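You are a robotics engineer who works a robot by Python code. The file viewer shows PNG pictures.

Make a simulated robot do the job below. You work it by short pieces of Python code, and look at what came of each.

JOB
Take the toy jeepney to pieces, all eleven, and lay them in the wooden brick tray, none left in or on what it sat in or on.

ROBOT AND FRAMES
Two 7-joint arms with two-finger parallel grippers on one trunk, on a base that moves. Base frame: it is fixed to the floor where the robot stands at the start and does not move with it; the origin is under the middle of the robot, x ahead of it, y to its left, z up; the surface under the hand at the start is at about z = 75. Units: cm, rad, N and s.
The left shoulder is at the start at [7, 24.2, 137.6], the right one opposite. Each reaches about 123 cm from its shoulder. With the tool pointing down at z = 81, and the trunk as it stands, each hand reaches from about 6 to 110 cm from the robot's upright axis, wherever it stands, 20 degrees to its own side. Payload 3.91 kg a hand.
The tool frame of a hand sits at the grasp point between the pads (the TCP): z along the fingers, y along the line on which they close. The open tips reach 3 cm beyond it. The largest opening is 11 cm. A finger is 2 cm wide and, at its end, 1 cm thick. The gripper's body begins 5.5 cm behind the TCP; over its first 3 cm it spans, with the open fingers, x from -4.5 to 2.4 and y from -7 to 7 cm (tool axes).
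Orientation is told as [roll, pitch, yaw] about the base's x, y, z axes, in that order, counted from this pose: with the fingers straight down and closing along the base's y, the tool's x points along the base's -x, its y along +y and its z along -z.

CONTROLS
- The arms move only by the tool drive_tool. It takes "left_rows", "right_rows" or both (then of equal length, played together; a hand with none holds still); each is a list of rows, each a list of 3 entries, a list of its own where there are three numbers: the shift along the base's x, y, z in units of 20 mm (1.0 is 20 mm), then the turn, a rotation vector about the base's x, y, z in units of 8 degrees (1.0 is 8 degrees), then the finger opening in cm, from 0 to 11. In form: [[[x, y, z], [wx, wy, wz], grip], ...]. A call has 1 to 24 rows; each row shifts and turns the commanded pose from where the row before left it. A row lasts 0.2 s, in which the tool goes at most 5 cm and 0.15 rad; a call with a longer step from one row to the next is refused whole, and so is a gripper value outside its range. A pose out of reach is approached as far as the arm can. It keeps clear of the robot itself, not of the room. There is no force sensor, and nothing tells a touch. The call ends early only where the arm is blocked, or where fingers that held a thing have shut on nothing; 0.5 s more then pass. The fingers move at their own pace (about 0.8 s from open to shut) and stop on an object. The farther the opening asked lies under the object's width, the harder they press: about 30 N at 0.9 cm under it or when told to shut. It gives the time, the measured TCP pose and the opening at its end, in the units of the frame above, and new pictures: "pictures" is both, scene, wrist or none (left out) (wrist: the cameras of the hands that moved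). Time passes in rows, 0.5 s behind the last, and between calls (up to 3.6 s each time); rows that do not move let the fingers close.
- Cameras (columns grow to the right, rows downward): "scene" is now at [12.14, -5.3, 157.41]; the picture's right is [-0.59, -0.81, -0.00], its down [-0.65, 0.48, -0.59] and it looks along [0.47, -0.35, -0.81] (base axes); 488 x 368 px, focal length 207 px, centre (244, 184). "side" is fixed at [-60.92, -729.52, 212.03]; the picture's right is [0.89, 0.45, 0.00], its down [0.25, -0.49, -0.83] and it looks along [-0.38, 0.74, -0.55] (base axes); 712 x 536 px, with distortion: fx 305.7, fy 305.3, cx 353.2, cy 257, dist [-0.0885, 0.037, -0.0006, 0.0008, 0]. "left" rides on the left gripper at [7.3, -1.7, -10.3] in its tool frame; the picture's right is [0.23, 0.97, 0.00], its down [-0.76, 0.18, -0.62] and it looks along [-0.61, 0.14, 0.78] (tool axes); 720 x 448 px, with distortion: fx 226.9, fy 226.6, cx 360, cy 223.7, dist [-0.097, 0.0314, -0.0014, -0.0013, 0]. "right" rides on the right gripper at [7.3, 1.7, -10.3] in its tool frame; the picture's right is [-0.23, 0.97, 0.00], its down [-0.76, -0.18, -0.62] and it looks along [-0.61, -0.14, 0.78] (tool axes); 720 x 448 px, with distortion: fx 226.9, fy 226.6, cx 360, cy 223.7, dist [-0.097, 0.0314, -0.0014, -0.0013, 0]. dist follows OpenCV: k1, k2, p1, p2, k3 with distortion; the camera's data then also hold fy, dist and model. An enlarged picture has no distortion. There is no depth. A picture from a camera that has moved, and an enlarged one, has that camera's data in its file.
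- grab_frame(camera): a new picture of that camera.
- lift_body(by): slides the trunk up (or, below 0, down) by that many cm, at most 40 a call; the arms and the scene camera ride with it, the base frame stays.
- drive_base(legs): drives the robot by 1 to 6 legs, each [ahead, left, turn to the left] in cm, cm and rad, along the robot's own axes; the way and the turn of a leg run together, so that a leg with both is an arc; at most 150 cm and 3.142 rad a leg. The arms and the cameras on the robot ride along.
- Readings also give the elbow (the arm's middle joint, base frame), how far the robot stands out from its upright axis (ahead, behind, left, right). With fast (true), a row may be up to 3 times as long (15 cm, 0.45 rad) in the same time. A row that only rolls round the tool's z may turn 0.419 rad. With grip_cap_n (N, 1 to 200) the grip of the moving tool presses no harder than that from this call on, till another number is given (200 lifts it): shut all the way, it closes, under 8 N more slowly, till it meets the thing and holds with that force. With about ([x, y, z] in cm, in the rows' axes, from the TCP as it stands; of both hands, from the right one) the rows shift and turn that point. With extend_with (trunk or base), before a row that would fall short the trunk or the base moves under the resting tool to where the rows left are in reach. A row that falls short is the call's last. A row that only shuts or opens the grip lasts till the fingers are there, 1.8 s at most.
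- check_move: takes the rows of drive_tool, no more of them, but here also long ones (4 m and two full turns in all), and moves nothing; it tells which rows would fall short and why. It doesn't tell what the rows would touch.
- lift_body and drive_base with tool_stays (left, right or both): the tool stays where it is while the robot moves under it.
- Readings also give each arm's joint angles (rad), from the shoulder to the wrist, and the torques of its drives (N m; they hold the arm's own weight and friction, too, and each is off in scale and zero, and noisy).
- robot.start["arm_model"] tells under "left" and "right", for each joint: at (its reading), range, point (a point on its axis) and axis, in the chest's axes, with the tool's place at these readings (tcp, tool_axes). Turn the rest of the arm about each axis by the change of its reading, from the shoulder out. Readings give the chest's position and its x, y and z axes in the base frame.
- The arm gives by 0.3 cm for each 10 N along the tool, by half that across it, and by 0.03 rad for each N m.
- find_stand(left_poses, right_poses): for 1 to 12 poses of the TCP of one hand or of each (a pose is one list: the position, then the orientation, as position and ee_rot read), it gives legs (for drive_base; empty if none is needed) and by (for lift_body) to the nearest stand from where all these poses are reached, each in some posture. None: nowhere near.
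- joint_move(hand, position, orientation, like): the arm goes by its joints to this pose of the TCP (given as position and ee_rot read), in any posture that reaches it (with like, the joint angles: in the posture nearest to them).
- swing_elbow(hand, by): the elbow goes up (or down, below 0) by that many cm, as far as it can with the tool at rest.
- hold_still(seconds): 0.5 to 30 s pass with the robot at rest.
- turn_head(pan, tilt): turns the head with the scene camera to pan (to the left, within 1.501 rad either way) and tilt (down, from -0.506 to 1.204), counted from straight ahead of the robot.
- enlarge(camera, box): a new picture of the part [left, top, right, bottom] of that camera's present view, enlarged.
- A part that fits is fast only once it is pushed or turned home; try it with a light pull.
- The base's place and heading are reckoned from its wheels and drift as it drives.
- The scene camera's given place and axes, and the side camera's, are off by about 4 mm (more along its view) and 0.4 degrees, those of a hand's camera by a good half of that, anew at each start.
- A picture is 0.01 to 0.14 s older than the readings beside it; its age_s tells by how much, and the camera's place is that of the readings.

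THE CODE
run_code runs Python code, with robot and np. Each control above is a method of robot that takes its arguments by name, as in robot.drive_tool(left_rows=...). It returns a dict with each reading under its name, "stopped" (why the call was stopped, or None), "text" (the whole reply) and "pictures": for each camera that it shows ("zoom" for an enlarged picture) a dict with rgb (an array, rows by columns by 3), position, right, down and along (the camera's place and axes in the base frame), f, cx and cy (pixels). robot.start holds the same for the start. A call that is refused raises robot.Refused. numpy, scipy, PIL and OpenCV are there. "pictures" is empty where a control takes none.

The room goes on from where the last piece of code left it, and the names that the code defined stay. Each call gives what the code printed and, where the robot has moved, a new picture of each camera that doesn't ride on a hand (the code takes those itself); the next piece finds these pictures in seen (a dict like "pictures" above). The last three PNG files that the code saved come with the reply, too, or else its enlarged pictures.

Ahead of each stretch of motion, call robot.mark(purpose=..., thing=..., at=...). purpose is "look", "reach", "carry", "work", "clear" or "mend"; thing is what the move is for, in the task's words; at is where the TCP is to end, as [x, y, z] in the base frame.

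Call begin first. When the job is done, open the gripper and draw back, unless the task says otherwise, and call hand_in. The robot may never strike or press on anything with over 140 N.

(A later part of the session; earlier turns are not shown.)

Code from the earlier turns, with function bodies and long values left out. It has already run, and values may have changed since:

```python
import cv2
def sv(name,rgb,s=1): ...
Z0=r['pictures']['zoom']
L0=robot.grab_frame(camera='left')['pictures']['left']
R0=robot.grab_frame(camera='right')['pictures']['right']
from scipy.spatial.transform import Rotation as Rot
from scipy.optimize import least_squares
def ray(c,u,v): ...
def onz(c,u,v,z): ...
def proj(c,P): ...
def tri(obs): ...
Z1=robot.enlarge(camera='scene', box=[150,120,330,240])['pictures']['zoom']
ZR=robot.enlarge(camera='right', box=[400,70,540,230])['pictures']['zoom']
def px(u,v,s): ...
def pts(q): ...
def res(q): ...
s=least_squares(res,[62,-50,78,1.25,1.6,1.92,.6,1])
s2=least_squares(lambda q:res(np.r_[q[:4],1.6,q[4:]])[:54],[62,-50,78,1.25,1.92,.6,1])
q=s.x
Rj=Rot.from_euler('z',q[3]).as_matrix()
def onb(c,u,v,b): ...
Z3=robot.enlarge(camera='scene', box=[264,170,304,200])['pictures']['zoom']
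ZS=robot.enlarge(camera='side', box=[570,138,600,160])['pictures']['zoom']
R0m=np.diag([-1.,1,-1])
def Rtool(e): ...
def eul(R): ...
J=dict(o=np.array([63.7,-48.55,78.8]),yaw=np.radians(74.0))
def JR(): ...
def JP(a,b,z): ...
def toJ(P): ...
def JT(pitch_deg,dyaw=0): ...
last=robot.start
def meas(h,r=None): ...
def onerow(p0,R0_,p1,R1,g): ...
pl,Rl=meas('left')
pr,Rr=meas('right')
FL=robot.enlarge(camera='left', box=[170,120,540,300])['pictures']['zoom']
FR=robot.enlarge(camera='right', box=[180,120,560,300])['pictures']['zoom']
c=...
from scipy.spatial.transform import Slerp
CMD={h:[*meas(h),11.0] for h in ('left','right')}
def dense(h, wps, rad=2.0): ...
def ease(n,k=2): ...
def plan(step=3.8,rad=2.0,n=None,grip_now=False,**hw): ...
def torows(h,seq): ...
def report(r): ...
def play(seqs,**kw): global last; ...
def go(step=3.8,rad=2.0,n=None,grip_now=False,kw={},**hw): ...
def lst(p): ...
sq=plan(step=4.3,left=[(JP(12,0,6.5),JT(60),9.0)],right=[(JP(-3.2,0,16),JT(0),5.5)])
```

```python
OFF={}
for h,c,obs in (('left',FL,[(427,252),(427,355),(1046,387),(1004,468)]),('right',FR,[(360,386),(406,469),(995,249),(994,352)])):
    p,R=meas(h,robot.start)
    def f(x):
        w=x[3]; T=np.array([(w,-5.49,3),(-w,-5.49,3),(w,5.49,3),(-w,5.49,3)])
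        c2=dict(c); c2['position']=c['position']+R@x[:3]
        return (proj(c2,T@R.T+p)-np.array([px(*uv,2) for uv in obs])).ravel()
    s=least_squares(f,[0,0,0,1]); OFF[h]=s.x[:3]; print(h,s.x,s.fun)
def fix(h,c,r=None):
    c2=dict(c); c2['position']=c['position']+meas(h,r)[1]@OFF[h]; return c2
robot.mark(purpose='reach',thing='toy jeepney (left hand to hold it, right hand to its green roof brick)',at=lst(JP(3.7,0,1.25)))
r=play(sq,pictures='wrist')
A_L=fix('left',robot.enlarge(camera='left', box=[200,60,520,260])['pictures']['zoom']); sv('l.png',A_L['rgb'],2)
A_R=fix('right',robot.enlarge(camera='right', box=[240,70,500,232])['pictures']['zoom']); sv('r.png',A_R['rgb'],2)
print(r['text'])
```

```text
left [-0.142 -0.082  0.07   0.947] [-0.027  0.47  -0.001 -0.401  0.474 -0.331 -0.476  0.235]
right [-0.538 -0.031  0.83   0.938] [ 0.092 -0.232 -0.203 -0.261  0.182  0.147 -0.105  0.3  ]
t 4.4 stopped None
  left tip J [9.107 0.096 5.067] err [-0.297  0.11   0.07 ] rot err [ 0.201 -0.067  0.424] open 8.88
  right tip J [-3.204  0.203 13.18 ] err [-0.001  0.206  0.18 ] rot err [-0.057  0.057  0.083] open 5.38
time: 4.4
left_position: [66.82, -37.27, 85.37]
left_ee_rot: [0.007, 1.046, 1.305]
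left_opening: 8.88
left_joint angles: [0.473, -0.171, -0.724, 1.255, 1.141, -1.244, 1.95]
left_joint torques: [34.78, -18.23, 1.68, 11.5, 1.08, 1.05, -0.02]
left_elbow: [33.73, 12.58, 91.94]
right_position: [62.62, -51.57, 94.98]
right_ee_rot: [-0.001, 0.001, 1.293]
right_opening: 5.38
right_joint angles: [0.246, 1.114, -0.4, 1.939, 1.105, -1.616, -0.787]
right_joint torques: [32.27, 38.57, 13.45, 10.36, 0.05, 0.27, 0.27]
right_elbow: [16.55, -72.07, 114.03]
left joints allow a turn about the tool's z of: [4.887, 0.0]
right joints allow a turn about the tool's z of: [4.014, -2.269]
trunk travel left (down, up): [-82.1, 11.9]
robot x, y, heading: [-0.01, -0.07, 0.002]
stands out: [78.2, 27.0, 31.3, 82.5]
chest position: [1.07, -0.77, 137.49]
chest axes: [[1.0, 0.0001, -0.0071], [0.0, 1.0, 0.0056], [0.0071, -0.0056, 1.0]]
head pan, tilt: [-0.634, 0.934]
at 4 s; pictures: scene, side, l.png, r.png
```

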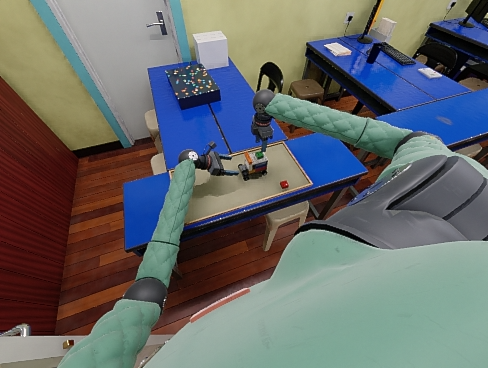

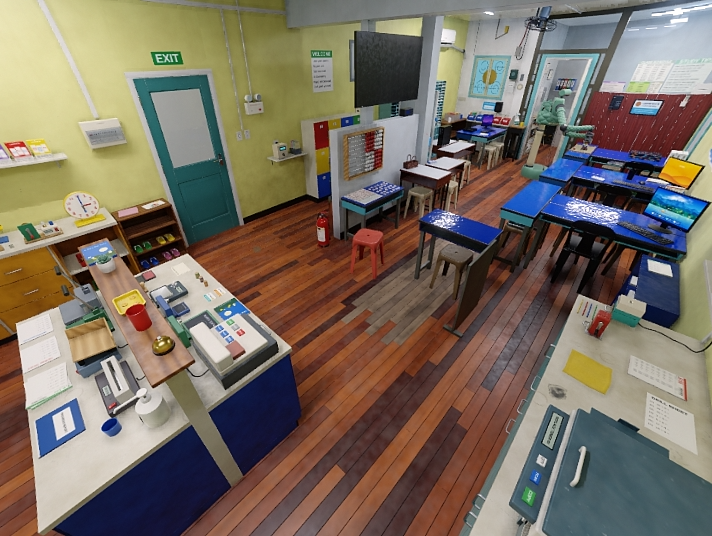

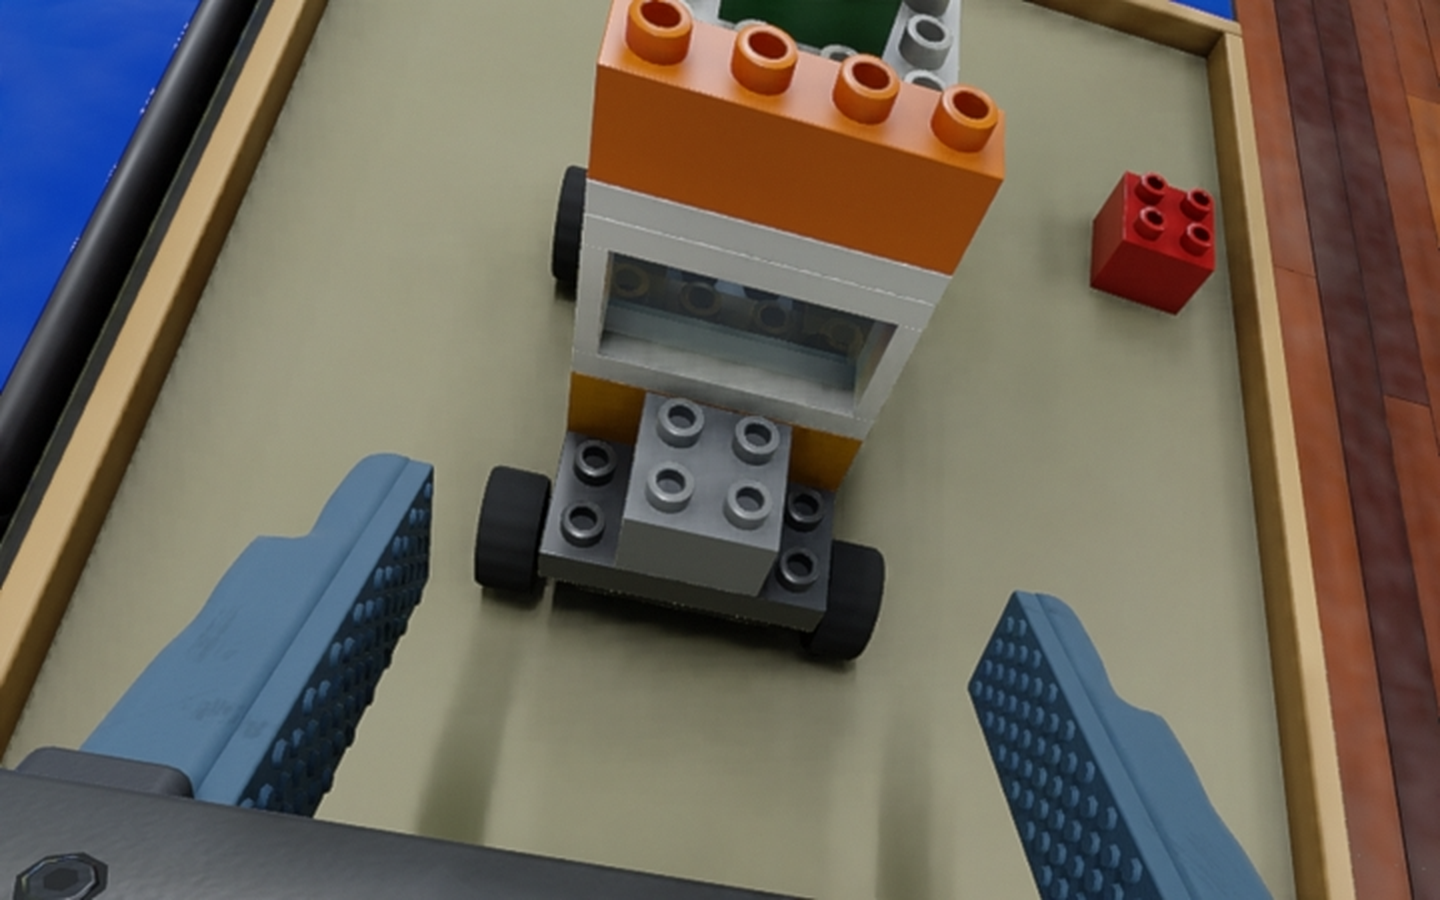

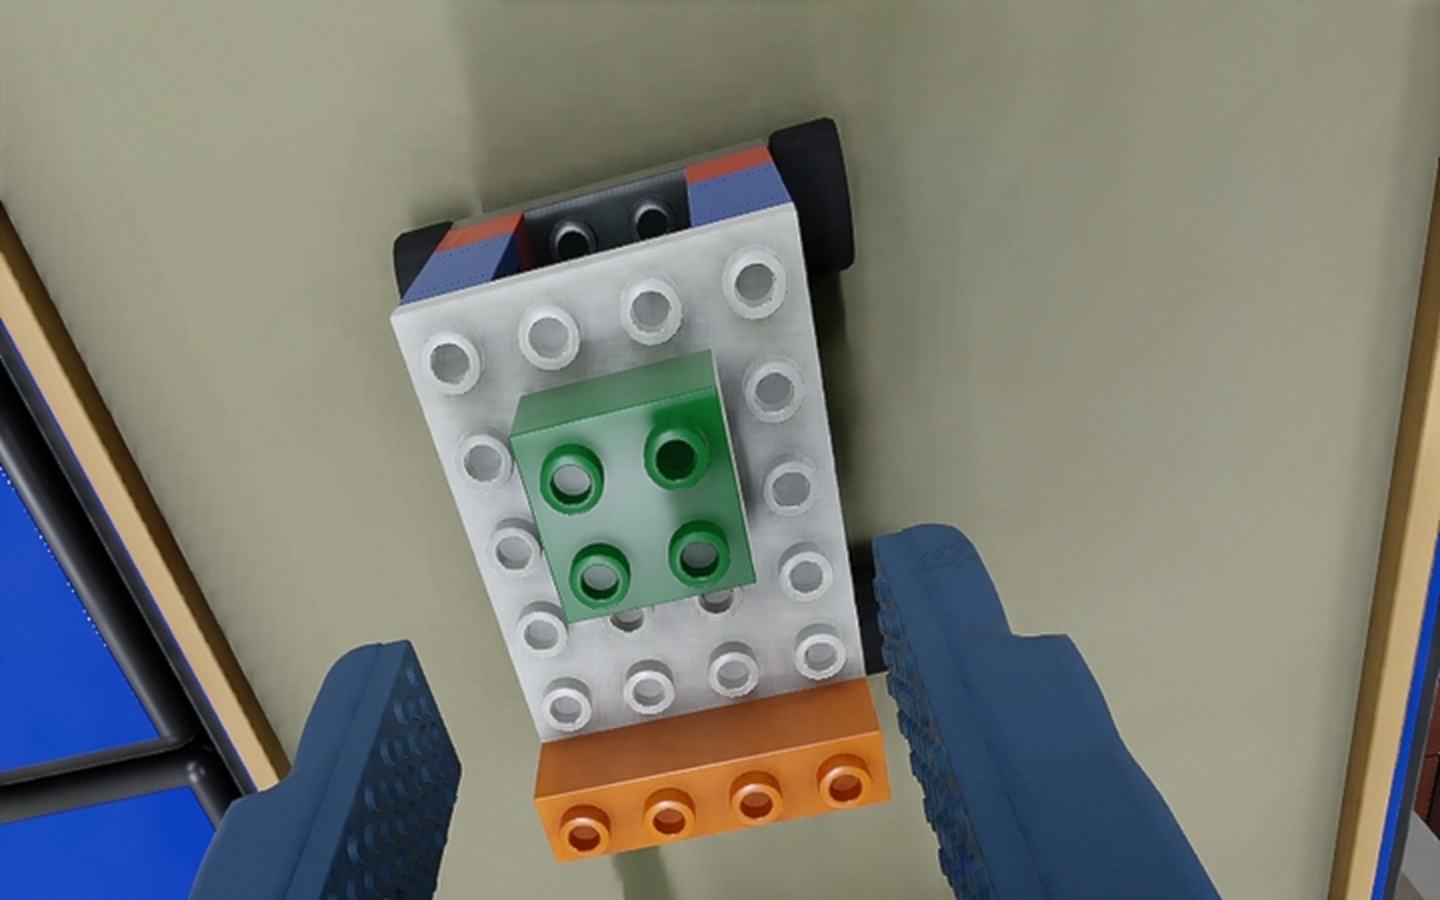

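```python
def fitpose(c,obs,s=2,full=False,x0=None):
    M=np.array([o[0] for o in obs],float); U=np.array([px(*o[1],s) for o in obs])
    def W(x):
        R=Rot.from_euler('xyz',[x[4],x[5],x[3]] if full else [0,0,x[3]],degrees=True).as_matrix()
        return (M@R.T+x[:3])@JR().T+J['o']
    so=least_squares(lambda x:(proj(c,W(x))-U).ravel(),np.zeros(6 if full else 4) if x0 is None else x0)
    print('  dJ',so.x,'rms',np.sqrt((so.fun**2).mean()).round(2)); return so.x
e=3.19
for t in (0.64,0.8,0.96):
    H=5.76+t
    oL=[((e,-e,H+1.92),(598,66)),((e,e,H+1.92),(1004,179)),((1.61,e,H+1.92),(1004,113)),((e,-e,H),(587,179)),((e,e,H),(951,276)),((e,-e,5.76),(584,212)),((e,e,5.76),(935,307)),
        ((e,-e,1.92),(571,372)),((e,e,1.92),(862,441)),((e,-e,0),(567,432)),((e,e,0),(836,491)),((6.39,-e,0),(540,551)),((6.39,e,0),(826,612)),((6.39,-1.59,1.92),(623,519)),((6.39,1.59,1.92),(779,551))]
    oR=[((-6.39,-e,H),(390,319)),((-6.39,e,H),(797,212)),((-4.79,-1.59,H+1.92),(510,436)),((-4.79,1.59,H+1.92),(719,388)),((-1.61,1.59,H+1.92),(755,582)),((-1.61,-1.59,H+1.92),(568,623)),
        ((1.61,-e,H+1.92),(534,799)),((1.61,e,H+1.92),(881,731)),((e,e,H+1.92),(891,799)),((e,-e,H+1.92),(557,863)),((1.61,-e,H),(541,743)),((1.61,e,H),(866,677)),((-6.39,e,0),(767,146)),((-6.39,1.61,0),(686,169)),((-6.39,-1.61,0),(523,212))]
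    print(t); fitpose(A_L,oL); fitpose(A_L,oL,full=True); fitpose(A_R,oR); fitpose(A_R,oR,full=True)
print('spare')
fitpose(A_L,[((1.59,-1.59,1.92),(1122,236)),((1.59,1.59,1.92),(1214,267)),((-1.59,-1.59,1.92),(1126,172)),((1.59,-1.59,0),(1091,285)),((1.59,1.59,0),(1176,314)),((-1.59,-1.59,0),(1093,220))],x0=np.array([-11,13.7,-3,0.]))
for b in (-4.6,-4.8): print(proj(A_L,[JP(4.8,b,0.1),JP(6.4,b,-1.5),JP(3.7,b,-.37)])*2)
zz=robot.enlarge(camera='scene', box=[175,90,305,188])['pictures']['zoom']; sv('z.png',zz['rgb'],2.5)
```

```text
0.64
  dJ [-0.282 -0.096 -0.117  0.369] rms 0.53
  dJ [-0.278 -0.1   -0.132  0.402 -0.041 -0.139] rms 0.53
  dJ [ 0.222 -0.152 -0.365  0.211] rms 0.63
  dJ [ 0.224 -0.164 -0.362  0.174 -0.101 -0.032] rms 0.62
0.8
  dJ [-0.398 -0.076 -0.312  0.269] rms 1.06
  dJ [-0.414 -0.078 -0.228  0.271  0.062  0.736] rms 0.98
  dJ [ 0.232 -0.154 -0.54   0.212] rms 0.68
  dJ [ 0.246 -0.169 -0.527  0.176 -0.131 -0.165] rms 0.64
0.96
  dJ [-0.517 -0.055 -0.512  0.169] rms 2.0
  dJ [-0.55  -0.056 -0.321  0.142  0.167  1.629] rms 1.76
  dJ [ 0.242 -0.156 -0.715  0.212] rms 0.79
  dJ [ 0.268 -0.174 -0.692  0.178 -0.16  -0.295] rms 0.69
spare
  dJ [-12.202  13.964  -3.791  -3.92 ] rms 0.52
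[[488.298 479.476]
 [474.651 580.606]
 [499.113 451.715]]
[[478.902 477.38 ]
 [465.621 578.731]
 [490.104 449.666]]
at 4 s; pictures: z.png
```

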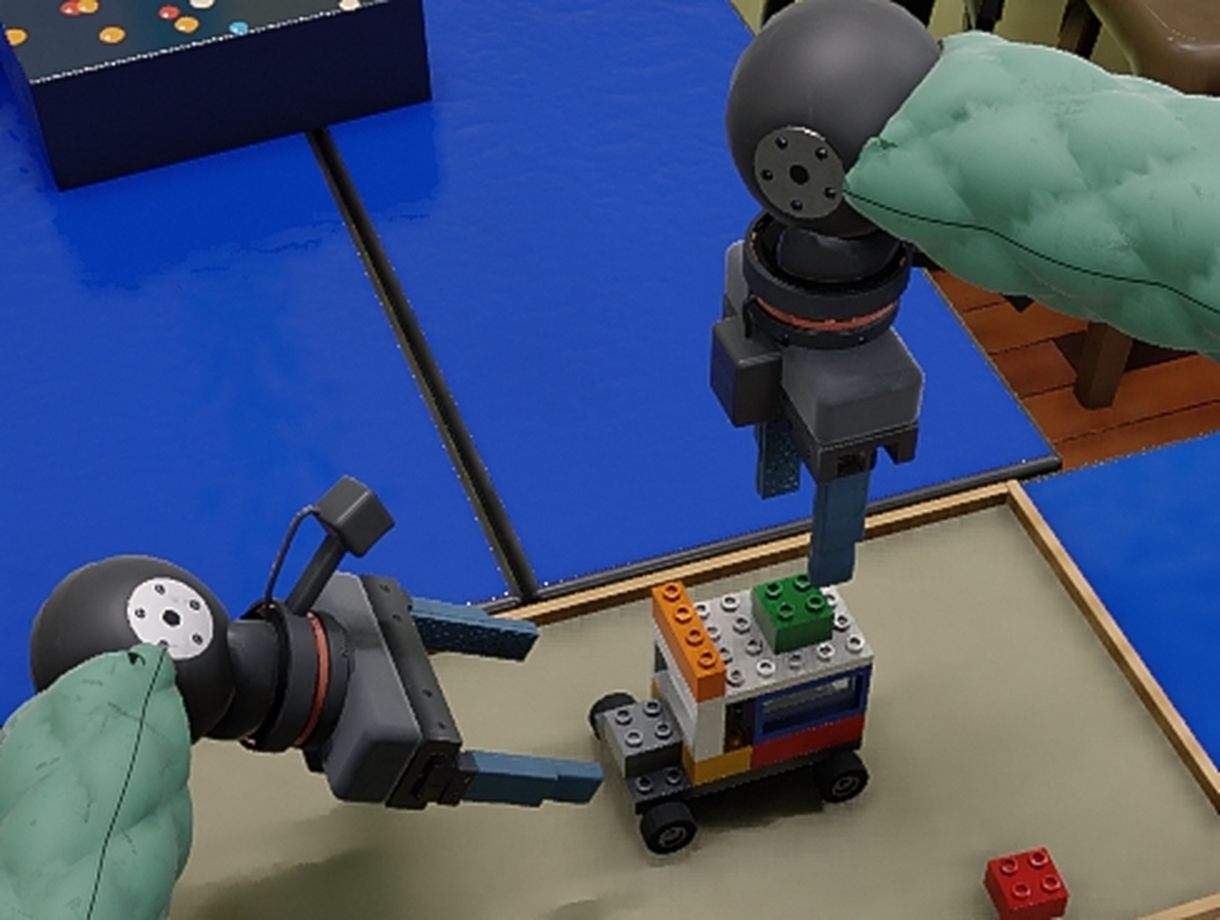

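```python
J['yaw']=np.radians(74.25)
HO=dict(left=np.array([-0.28,-0.10,-0.12]),right=np.array([0.22,-0.15,-0.36]))
def tip(h,a,b,z,R,g):  # waypoint by fingertip centre, jeep frame
    return (JP(*(np.array([a,b,z])+HO[h]))-3*R[:,2],R,g)
def report(r):
    print('t',r['time'],'stopped',r['stopped'])
    for h in ('left','right'):
        p,R=meas(h,r)
        print(' ',h,'tip',(toJ(p+3*R[:,2])-HO[h]).round(2),'err',(JR().T@(p-CMD[h][0])).round(2),'rot err',np.degrees(JR().T@Rot.from_matrix(R@CMD[h][1].T).as_rotvec()).round(2),'open',r[h+'_opening'],'tq',r[h+'_joint torques'])
def zoomh(h,box=None,name=None,s=2):
    box=box or ([220,70,520,258] if h=='left' else [220,70,520,258])
    c=fix(h,robot.enlarge(camera=h, box=box)['pictures']['zoom']); sv(name or h[0]+'.png',c['rgb'],s); return c
def zooms(box=[220,135,300,195],name='z.png',s=2):
    c=robot.enlarge(camera='scene', box=box)['pictures']['zoom']; sv(name,c['rgb'],s); return c
wl=tip('left',1.1,0,-0.35,JT(60),7.8); wr=tip('right',-3.2,0,7.1,JT(0),4.6)
robot.mark(purpose='reach',thing='toy jeepney: chassis (left hand) and green brick (right hand)',at=lst(wr[0]))
r=go(step=2.2,left=[wl],right=[wr])
zooms(); c1=zoomh('left'); c2=zoomh('right')
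```

```text
t 6.4 stopped None
  left tip [ 1.01  0.28 -0.2 ] err [-0.09  0.28  0.15] rot err [ 0.    0.05 -0.05] open 7.7 tq [34.02, -19.59, 5.0, 11.54, 0.74, 1.01, 0.03]
  right tip [-3.24  0.13  7.38] err [-0.04  0.13  0.28] rot err [0.06 0.11 0.01] open 4.5 tq [31.17, 38.27, 13.54, 12.46, 0.03, 0.48, 0.25]
at 6 s; pictures: scene, side, z.png, l.png, r.png
```

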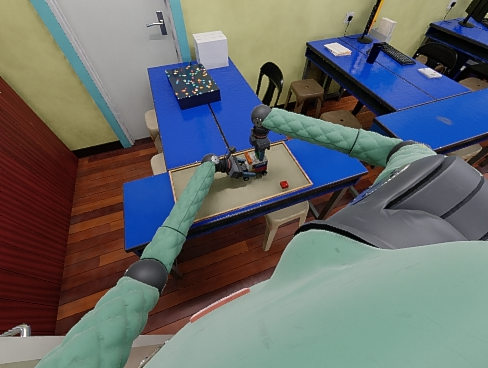

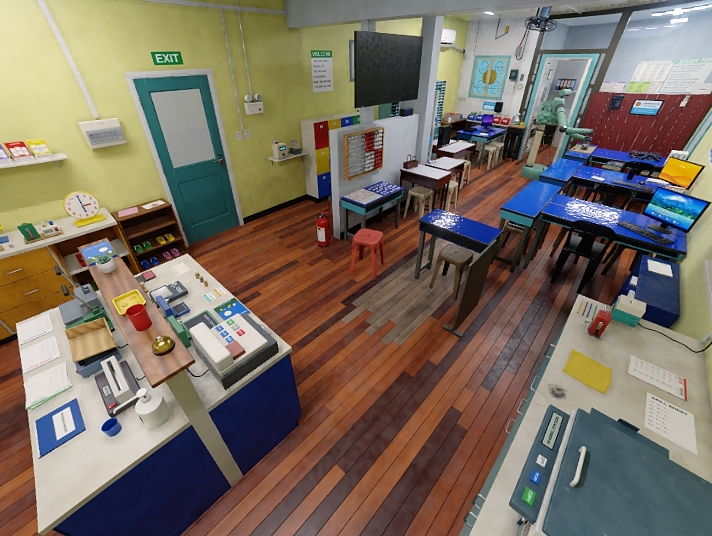

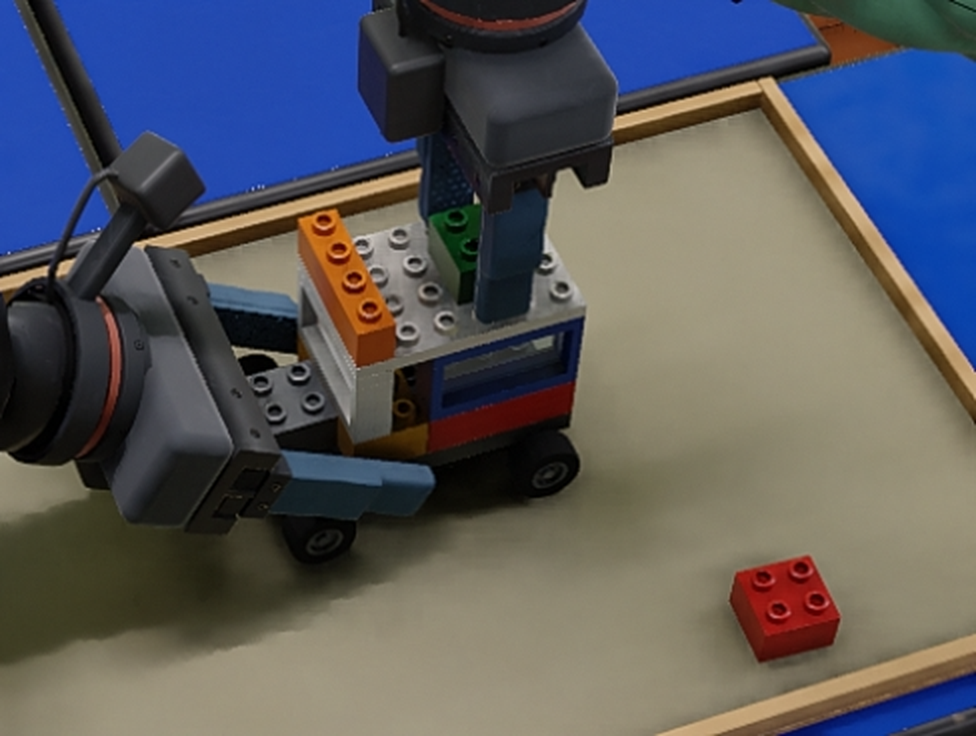

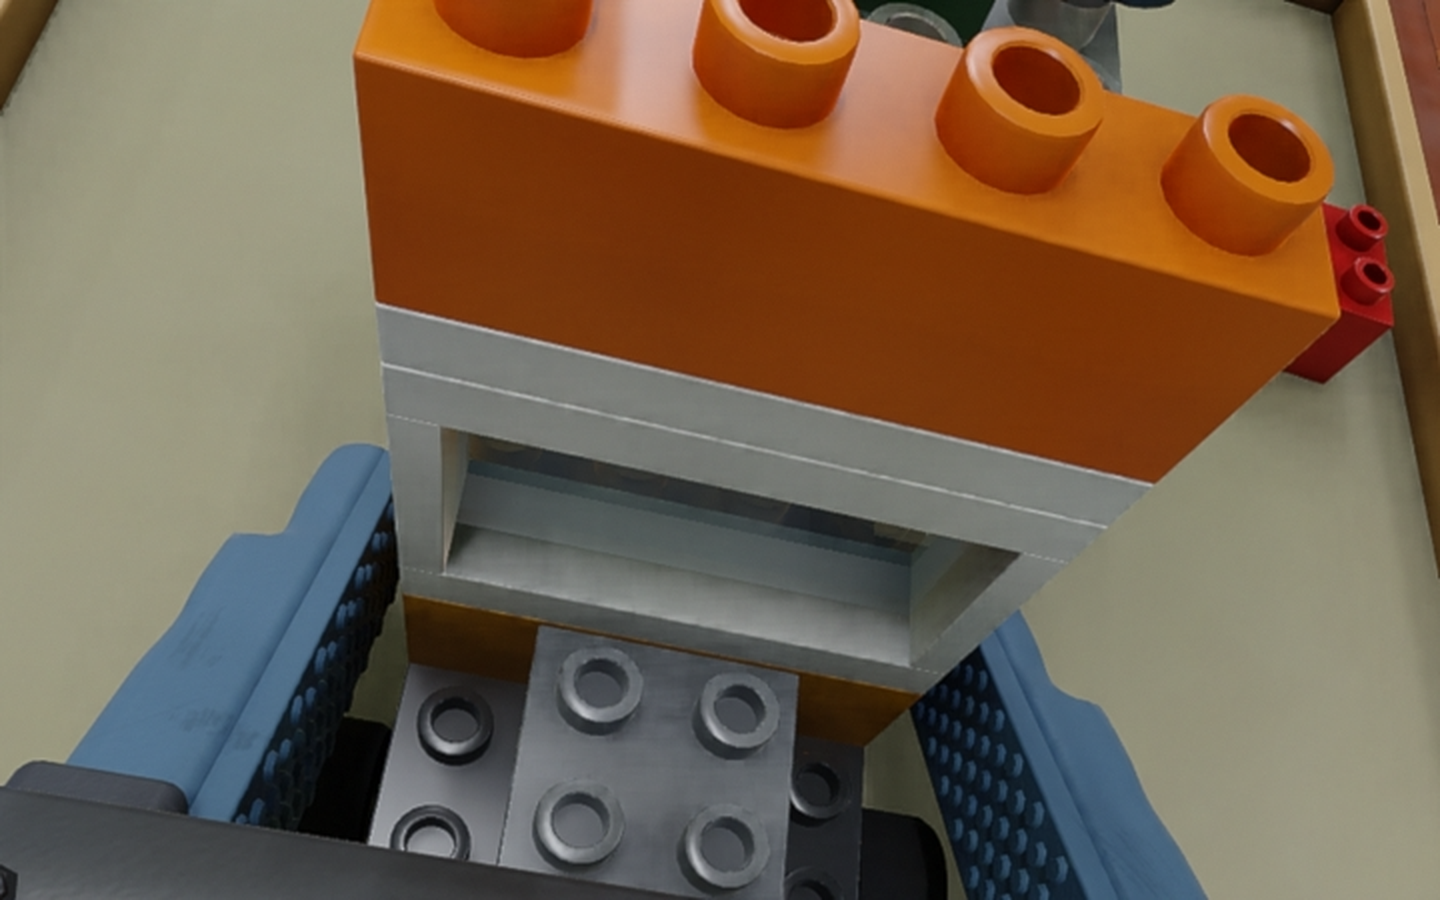

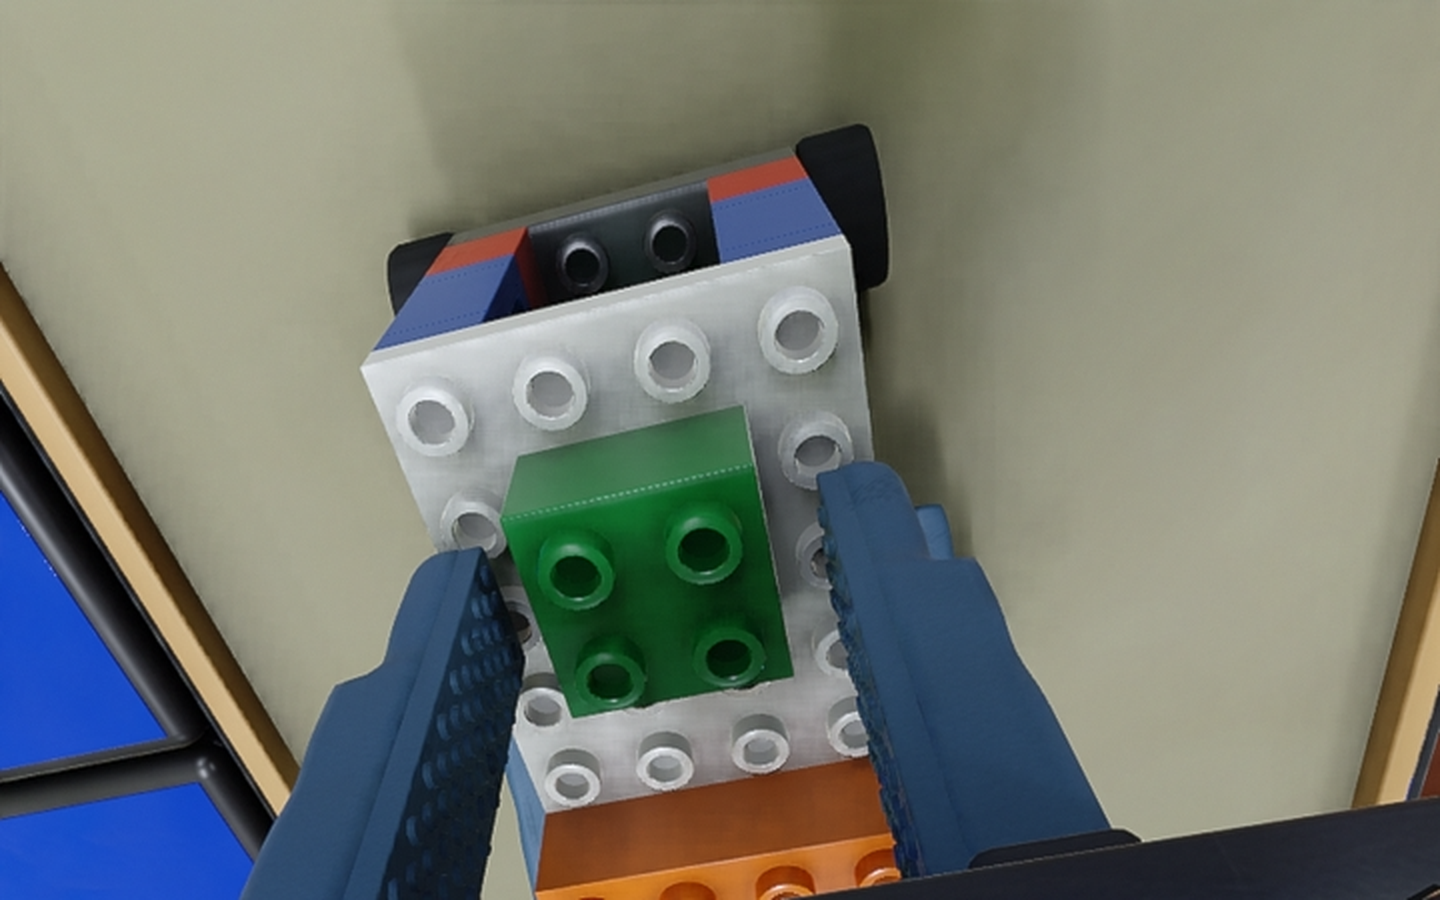

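```python
g=robot.grab_frame(camera='right'); print(g.keys()); print(g['text'])
MOUNT={}
for h,c in (('left',L0),('right',R0)):
    p,R=meas(h,robot.start); MOUNT[h]=(R.T@(c['position']-p),R.T@np.array([c['right'],c['down'],c['along']]).T)
def now(h):
    c=robot.grab_frame(camera=h)['pictures'][h]
    R=Rot.from_matrix(np.array([c['right'],c['down'],c['along']]).T@MOUNT[h][1].T).as_matrix()
    return c['position']-R@MOUNT[h][0],R
def shownow():
    for h in ('left','right'):
        p,R=now(h); print(' now',h,'tip',(toJ(p+3*R[:,2])-HO[h]).round(2),'err',(JR().T@(p-CMD[h][0])).round(2),'rot err',np.degrees(JR().T@Rot.from_matrix(R@CMD[h][1].T).as_rotvec()).round(2))
shownow()
H=6.4
fitpose(c1,[((e,-e,H+1.92),(355,54)),((e,e,H+1.92),(1341,318)),((e,-e,H),(376,301)),((e,e,H),(1156,485)),((e,-e,5.76),(381,361)),((e,e,5.76),(1107,527)),((e,-e,1.92),(403,594)),((e,e,1.92),(924,696)),((e,-e,0),(409,662)),((e,e,0),(867,747))])
fitpose(c2,[((-6.39,-e,H),(360,369)),((-6.39,e,H),(851,246)),((-4.79,-1.59,H+1.92),(501,519)),((-4.79,1.59,H+1.92),(756,464)),((-1.61,1.59,H+1.92),(794,677)),((-1.61,-1.59,H+1.92),(574,718)),((1.61,-e,H),(546,814)),((-6.39,e,0),(796,155)),((-6.39,1.61,0),(707,180)),((-6.39,-1.61,0),(527,228))])
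```

```text
dict_keys(['stopped', 'text', 'taken', 'pictures'])
taken
 now left tip [ 1.1   0.21 -0.07] err [0.   0.2  0.28] rot err [ 0.09 -0.11 -0.14]
 now right tip [-3.01  0.1   7.25] err [0.19 0.09 0.15] rot err [ 0.1   0.09 -0.03]
  dJ [-0.172 -0.049 -0.046 -0.049] rms 0.54
  dJ [ 0.271 -0.083 -0.363  0.21 ] rms 0.63
at 6 s; pictures: none, as the robot has not moved
```

```python
HO=dict(left=np.array([-0.17,-0.26,-0.33]),right=np.array([0.08,-0.195,-0.51]))
wl=tip('left',1.08,0,-0.3,JT(60),7.0); wr=tip('right',-3.2,0,7.1,JT(0),4.0)
robot.mark(purpose='work',thing='toy jeepney: hold the chassis, pull off the green brick',at=lst(wr[0]+[0,0,1.4]))
def G(w,g): return (w[0],w[1],g)
r=play(dict(left=[wl,G(wl,5.2),G(wl,5.2),G(wl,5.2),G(wl,5.2)],right=[G(wr,4.6),G(wr,4.0),G(wr,4.0),G(wr,2.0),G(wr,2.0)]))
r=go(step=0.35,right=[tip('right',-3.2,0,8.5,JT(0),2.0)])
zooms(); c1=zoomh('left'); c2=zoomh('right')
```

```text
t 7.9 stopped None
  left tip [ 1.01  0.43 -0.07] err [-0.07  0.42  0.23] rot err [ 0.11 -0.01 -0.14] open 6.32 tq [33.67, -16.6, 3.6, 9.33, 0.39, 0.14, 0.36]
  right tip [-3.19  0.17  7.34] err [0.01 0.16 0.24] rot err [0.11 0.   0.12] open 3.05 tq [30.16, 38.47, 12.38, 10.57, -0.48, 0.87, 0.17]
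t 9.3 stopped None
  left tip [ 1.    0.24 -0.19] err [-0.07  0.24  0.1 ] rot err [0.09 0.22 0.03] open 6.31 tq [31.91, -17.07, 3.03, 8.62, 0.13, 0.58, 0.6]
  right tip [-3.09  0.05  8.68] err [0.11 0.05 0.18] rot err [ 0.06 -0.11  0.12] open 3.05 tq [32.3, 38.17, 13.31, 11.63, 0.1, 0.34, 0.16]
at 10 s; pictures: scene, side, z.png, l.png, r.png
```

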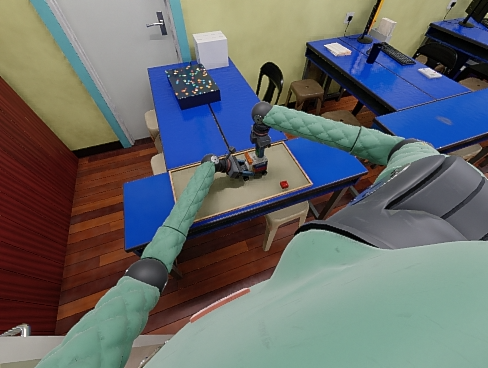

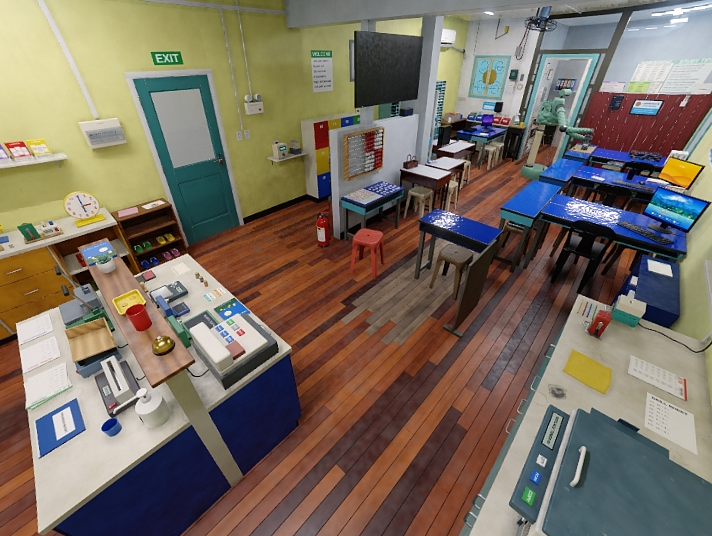

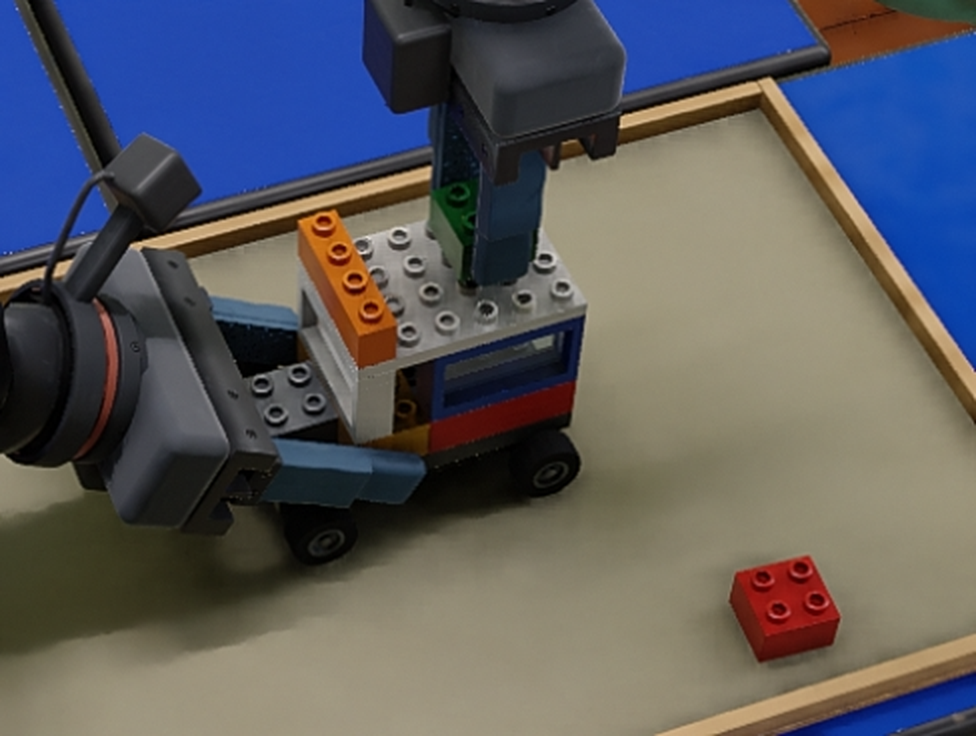

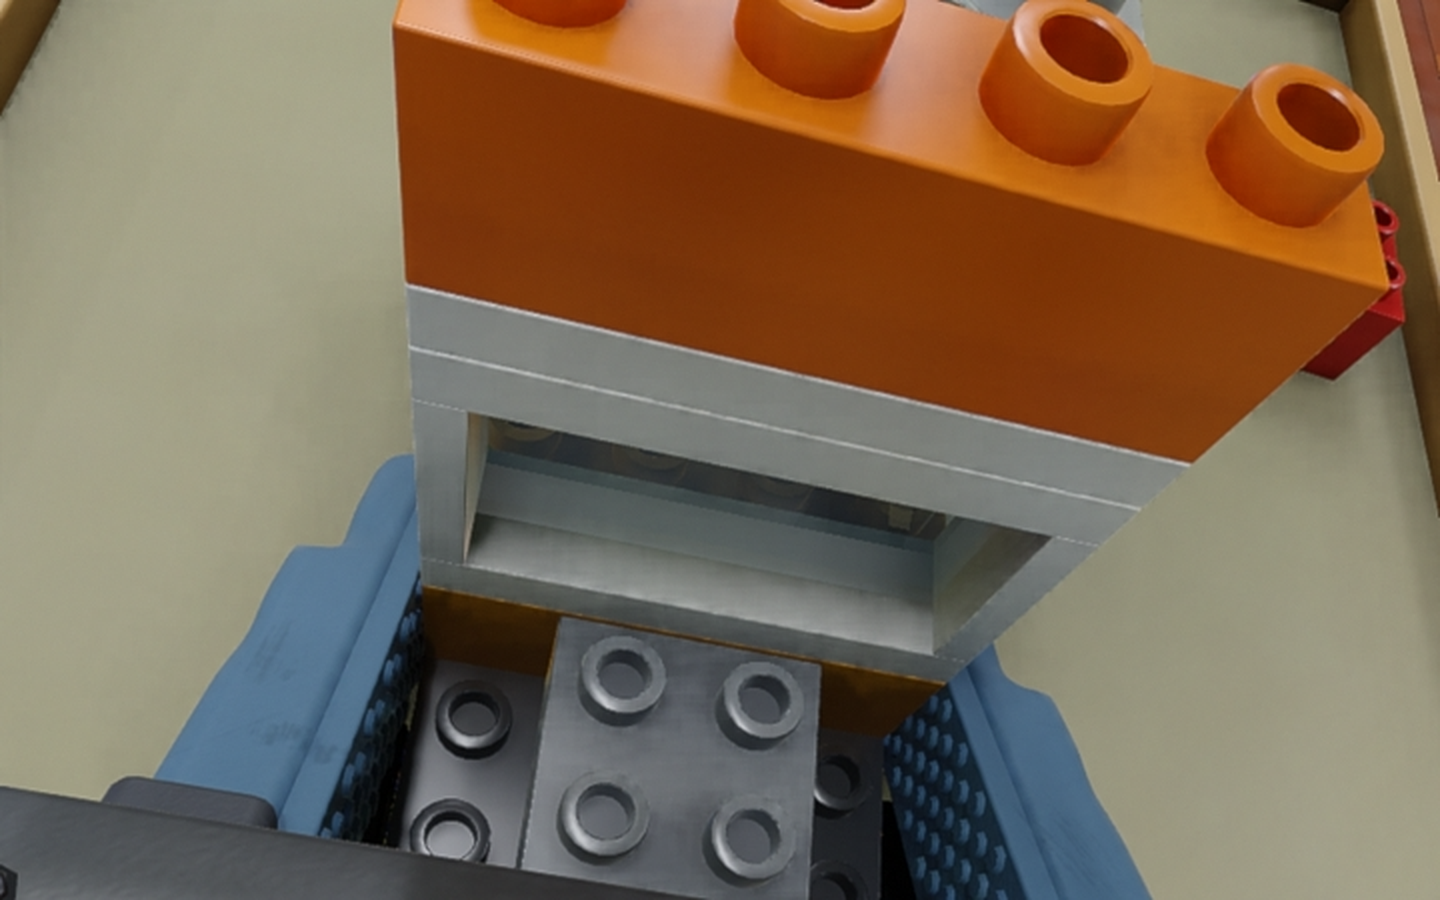

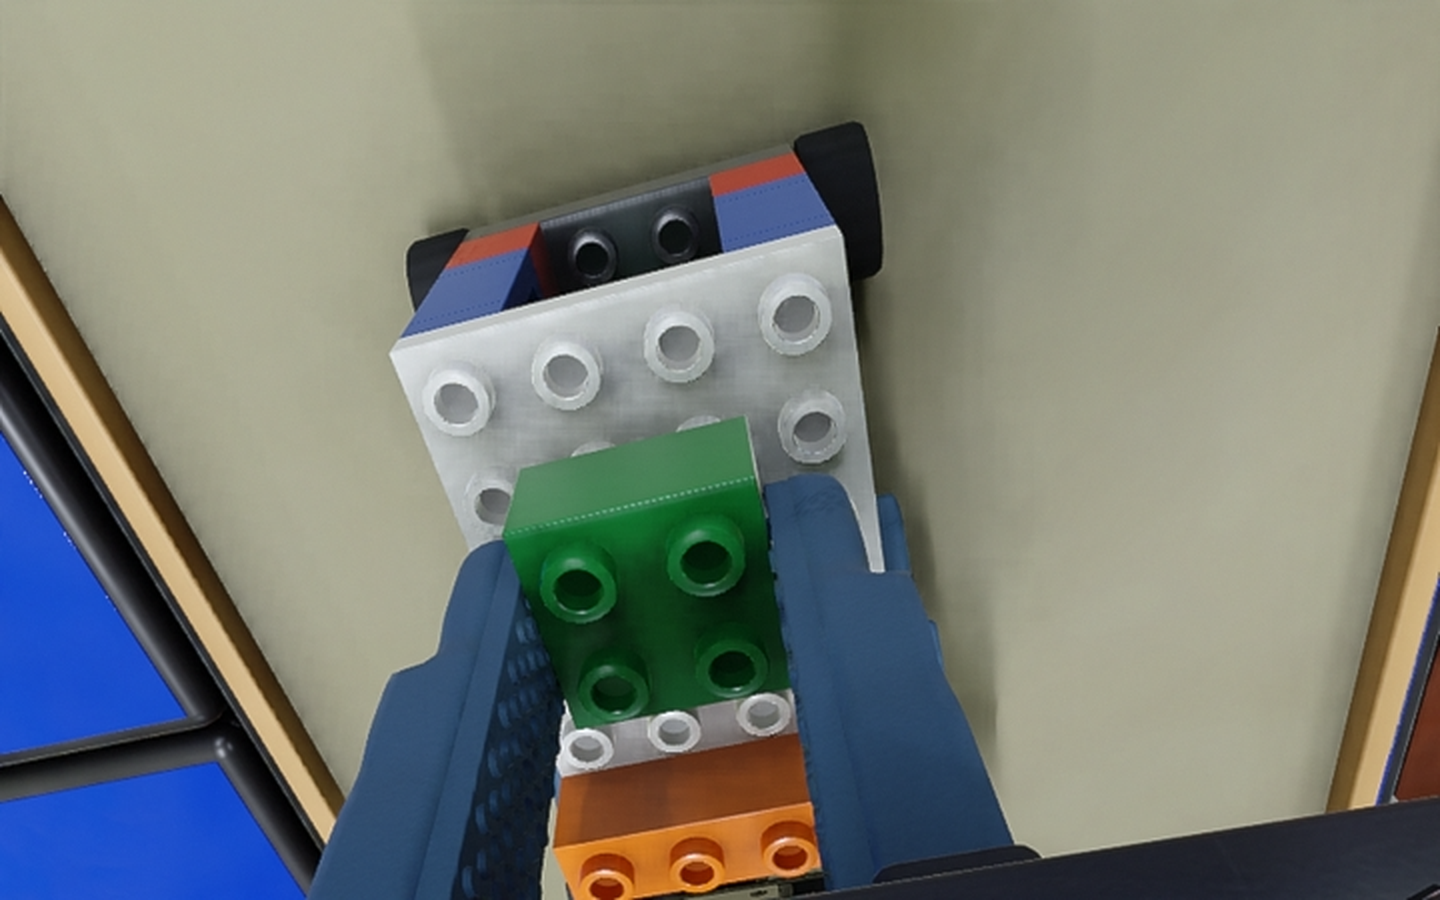

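```python
def shift(c,d): 
    c=dict(c); c['position']=c['position']-JR()@np.array(d); return c
ZRf=shift(fix('right',ZR,robot.start),[0.25,-0.12,-0.36]); ALf=shift(A_L,[-0.28,-0.10,-0.12])
for a,b in (((549,270),(1122,236)),((586,152),(1214,267)),((449,257),(1126,172)),((436,243),(1093,220))):
    p,e_=tri([(ZRf,*px(*a,2)),(ALf,*px(*b,2))]); print(toJ(p),e_)
d=fitpose(Z0,[((e,-e,H+1.92),(392,178)),((1.61,e,H+1.92),(574,376)),((e,e,H+1.92),(503,396)),((-6.39,e,H),(936,338)),((-6.39,-e,H),(813,129)),((-6.39,e,0),(908,544)),((0,e,0),(636,620)),((6.39,e,0),(354,701)),((6.39,-1.59,1.92),(274,482))],s=2.5)
SO=d[:3]; Z3f=shift(Z3,SO); Z0f=shift(Z0,SO)
for a,b in (((400,289),(1122,236)),((457,413),(1214,267)),((546,253),(1126,172)),((444,467),(1176,314)),((386,344),(1091,285))):
    p,e_=tri([(Z3f,*px(*a,2)),(ALf,*px(*b,2))]); print(toJ(p),e_)
im=cv2.resize(Z0['rgb'],None,fx=3,fy=3,interpolation=cv2.INTER_CUBIC); im=(255*(im/255.)**0.6).astype(np.uint8)
for a in (4.8,-4.8):
  for rr,col in ((1.4,(255,0,0)),(1.6,(0,255,0))):
    for t in np.linspace(0,6.28,30):
        u=(proj(Z0f,JP(a+rr*np.cos(t),4.75,-1.55+rr*np.sin(t)))[0]+.5)*3; cv2.circle(im,(int(u[0]),int(u[1])),1,col,-1)
sv('w.png',im[600:1050,350:1200],1.5)
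```

```text
[-9.8   11.95  -1.263] [np.float64(0.0700628412955452), np.float64(0.07006284129554458)]
[-9.58 15.09 -1.26] [np.float64(0.10217160555293156), np.float64(0.10217160555294373)]
[-12.88   12.211  -1.313] [np.float64(0.13356201745299448), np.float64(0.1335620174529902)]
[-12.886  12.213  -3.181] [np.float64(0.10513923778713632), np.float64(0.10513923778713744)]
  dJ [-0.028 -0.077  0.008 -0.371] rms 0.55
[-9.654 12.046 -1.304] [np.float64(0.1143992164138681), np.float64(0.11439921641383988)]
[-9.33  15.161 -1.241] [np.float64(0.12392565051791686), np.float64(0.12392565051790587)]
[-12.702  12.318  -1.298] [np.float64(0.05378056677675925), np.float64(0.053780566776754114)]
[-9.332 15.179 -3.132] [np.float64(0.08016583872992593), np.float64(0.08016583872992347)]
[-9.588 12.095 -3.12 ] [np.float64(0.07505425873633569), np.float64(0.07505425873633041)]
at 10 s; pictures: w.png
```

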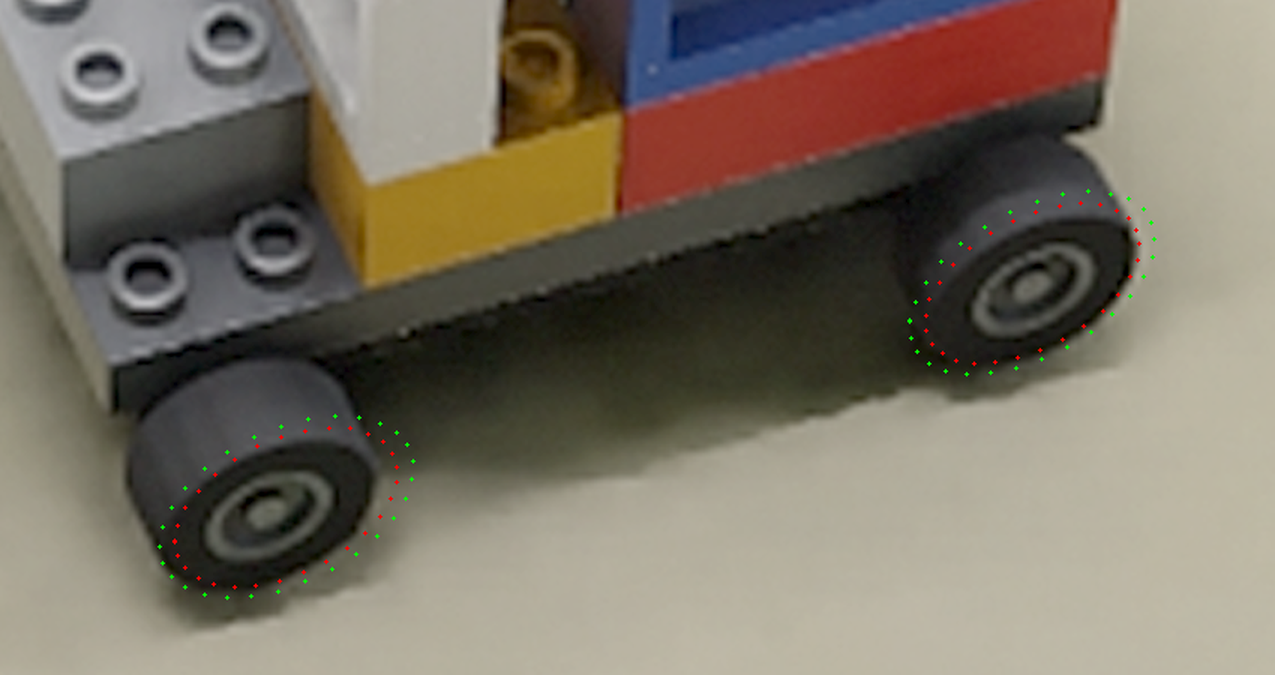

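```python
FZ=-3.17
def slowend(h,seq,d=0.5):
    # add a short last step so that the piece touches down gently
    p,R,g=seq[-1]; q=seq[-2][0]
    if np.linalg.norm(q-p)>1.6*d: seq=seq[:-1]+[(p+(q-p)/np.linalg.norm(q-p)*d*0.7,R,g),seq[-1]]
    return seq
def carry(h,name,wps,step=3.6,rad=2.5):
    robot.mark(purpose='carry',thing=name,at=lst(wps[-1][0]))
    return play({h:slowend(h,plan(step=step,rad=rad,**{h:wps})[h])})
def release_then(h,name,g,up):
    w=tuple(CMD[h]); robot.mark(purpose='clear',thing=name,at=lst(w[0]))
    return play({h:[G(w,g)]})
T=lambda a,b,z,g,p=0,dy=0: tip('right',a,b,z,JT(p,dy),g)
r=carry('right','green brick of the jeepney',[T(-4,0.5,9.8,2),T(-12,6,9.5,2),T(-19,12,2,2),T(-19,12,FZ+0.7,2)])
c2=zoomh('right'); zooms([255,150,325,203])
```

```text
t 12.0 stopped None
  left tip [ 1.02  0.23 -0.2 ] err [-0.06  0.22  0.1 ] rot err [ 0.09  0.05 -0.03] open 6.31 tq [31.4, -17.82, 4.33, 7.28, 0.02, 0.71, 0.09]
  right tip [-19.09  12.2   -2.09] err [-0.09  0.2   0.38] rot err [0.06 0.   0.12] open 3.05 tq [16.92, 45.5, 11.73, 7.47, 0.11, 0.45, 0.13]
at 12 s; pictures: scene, side, r.png, z.png
```

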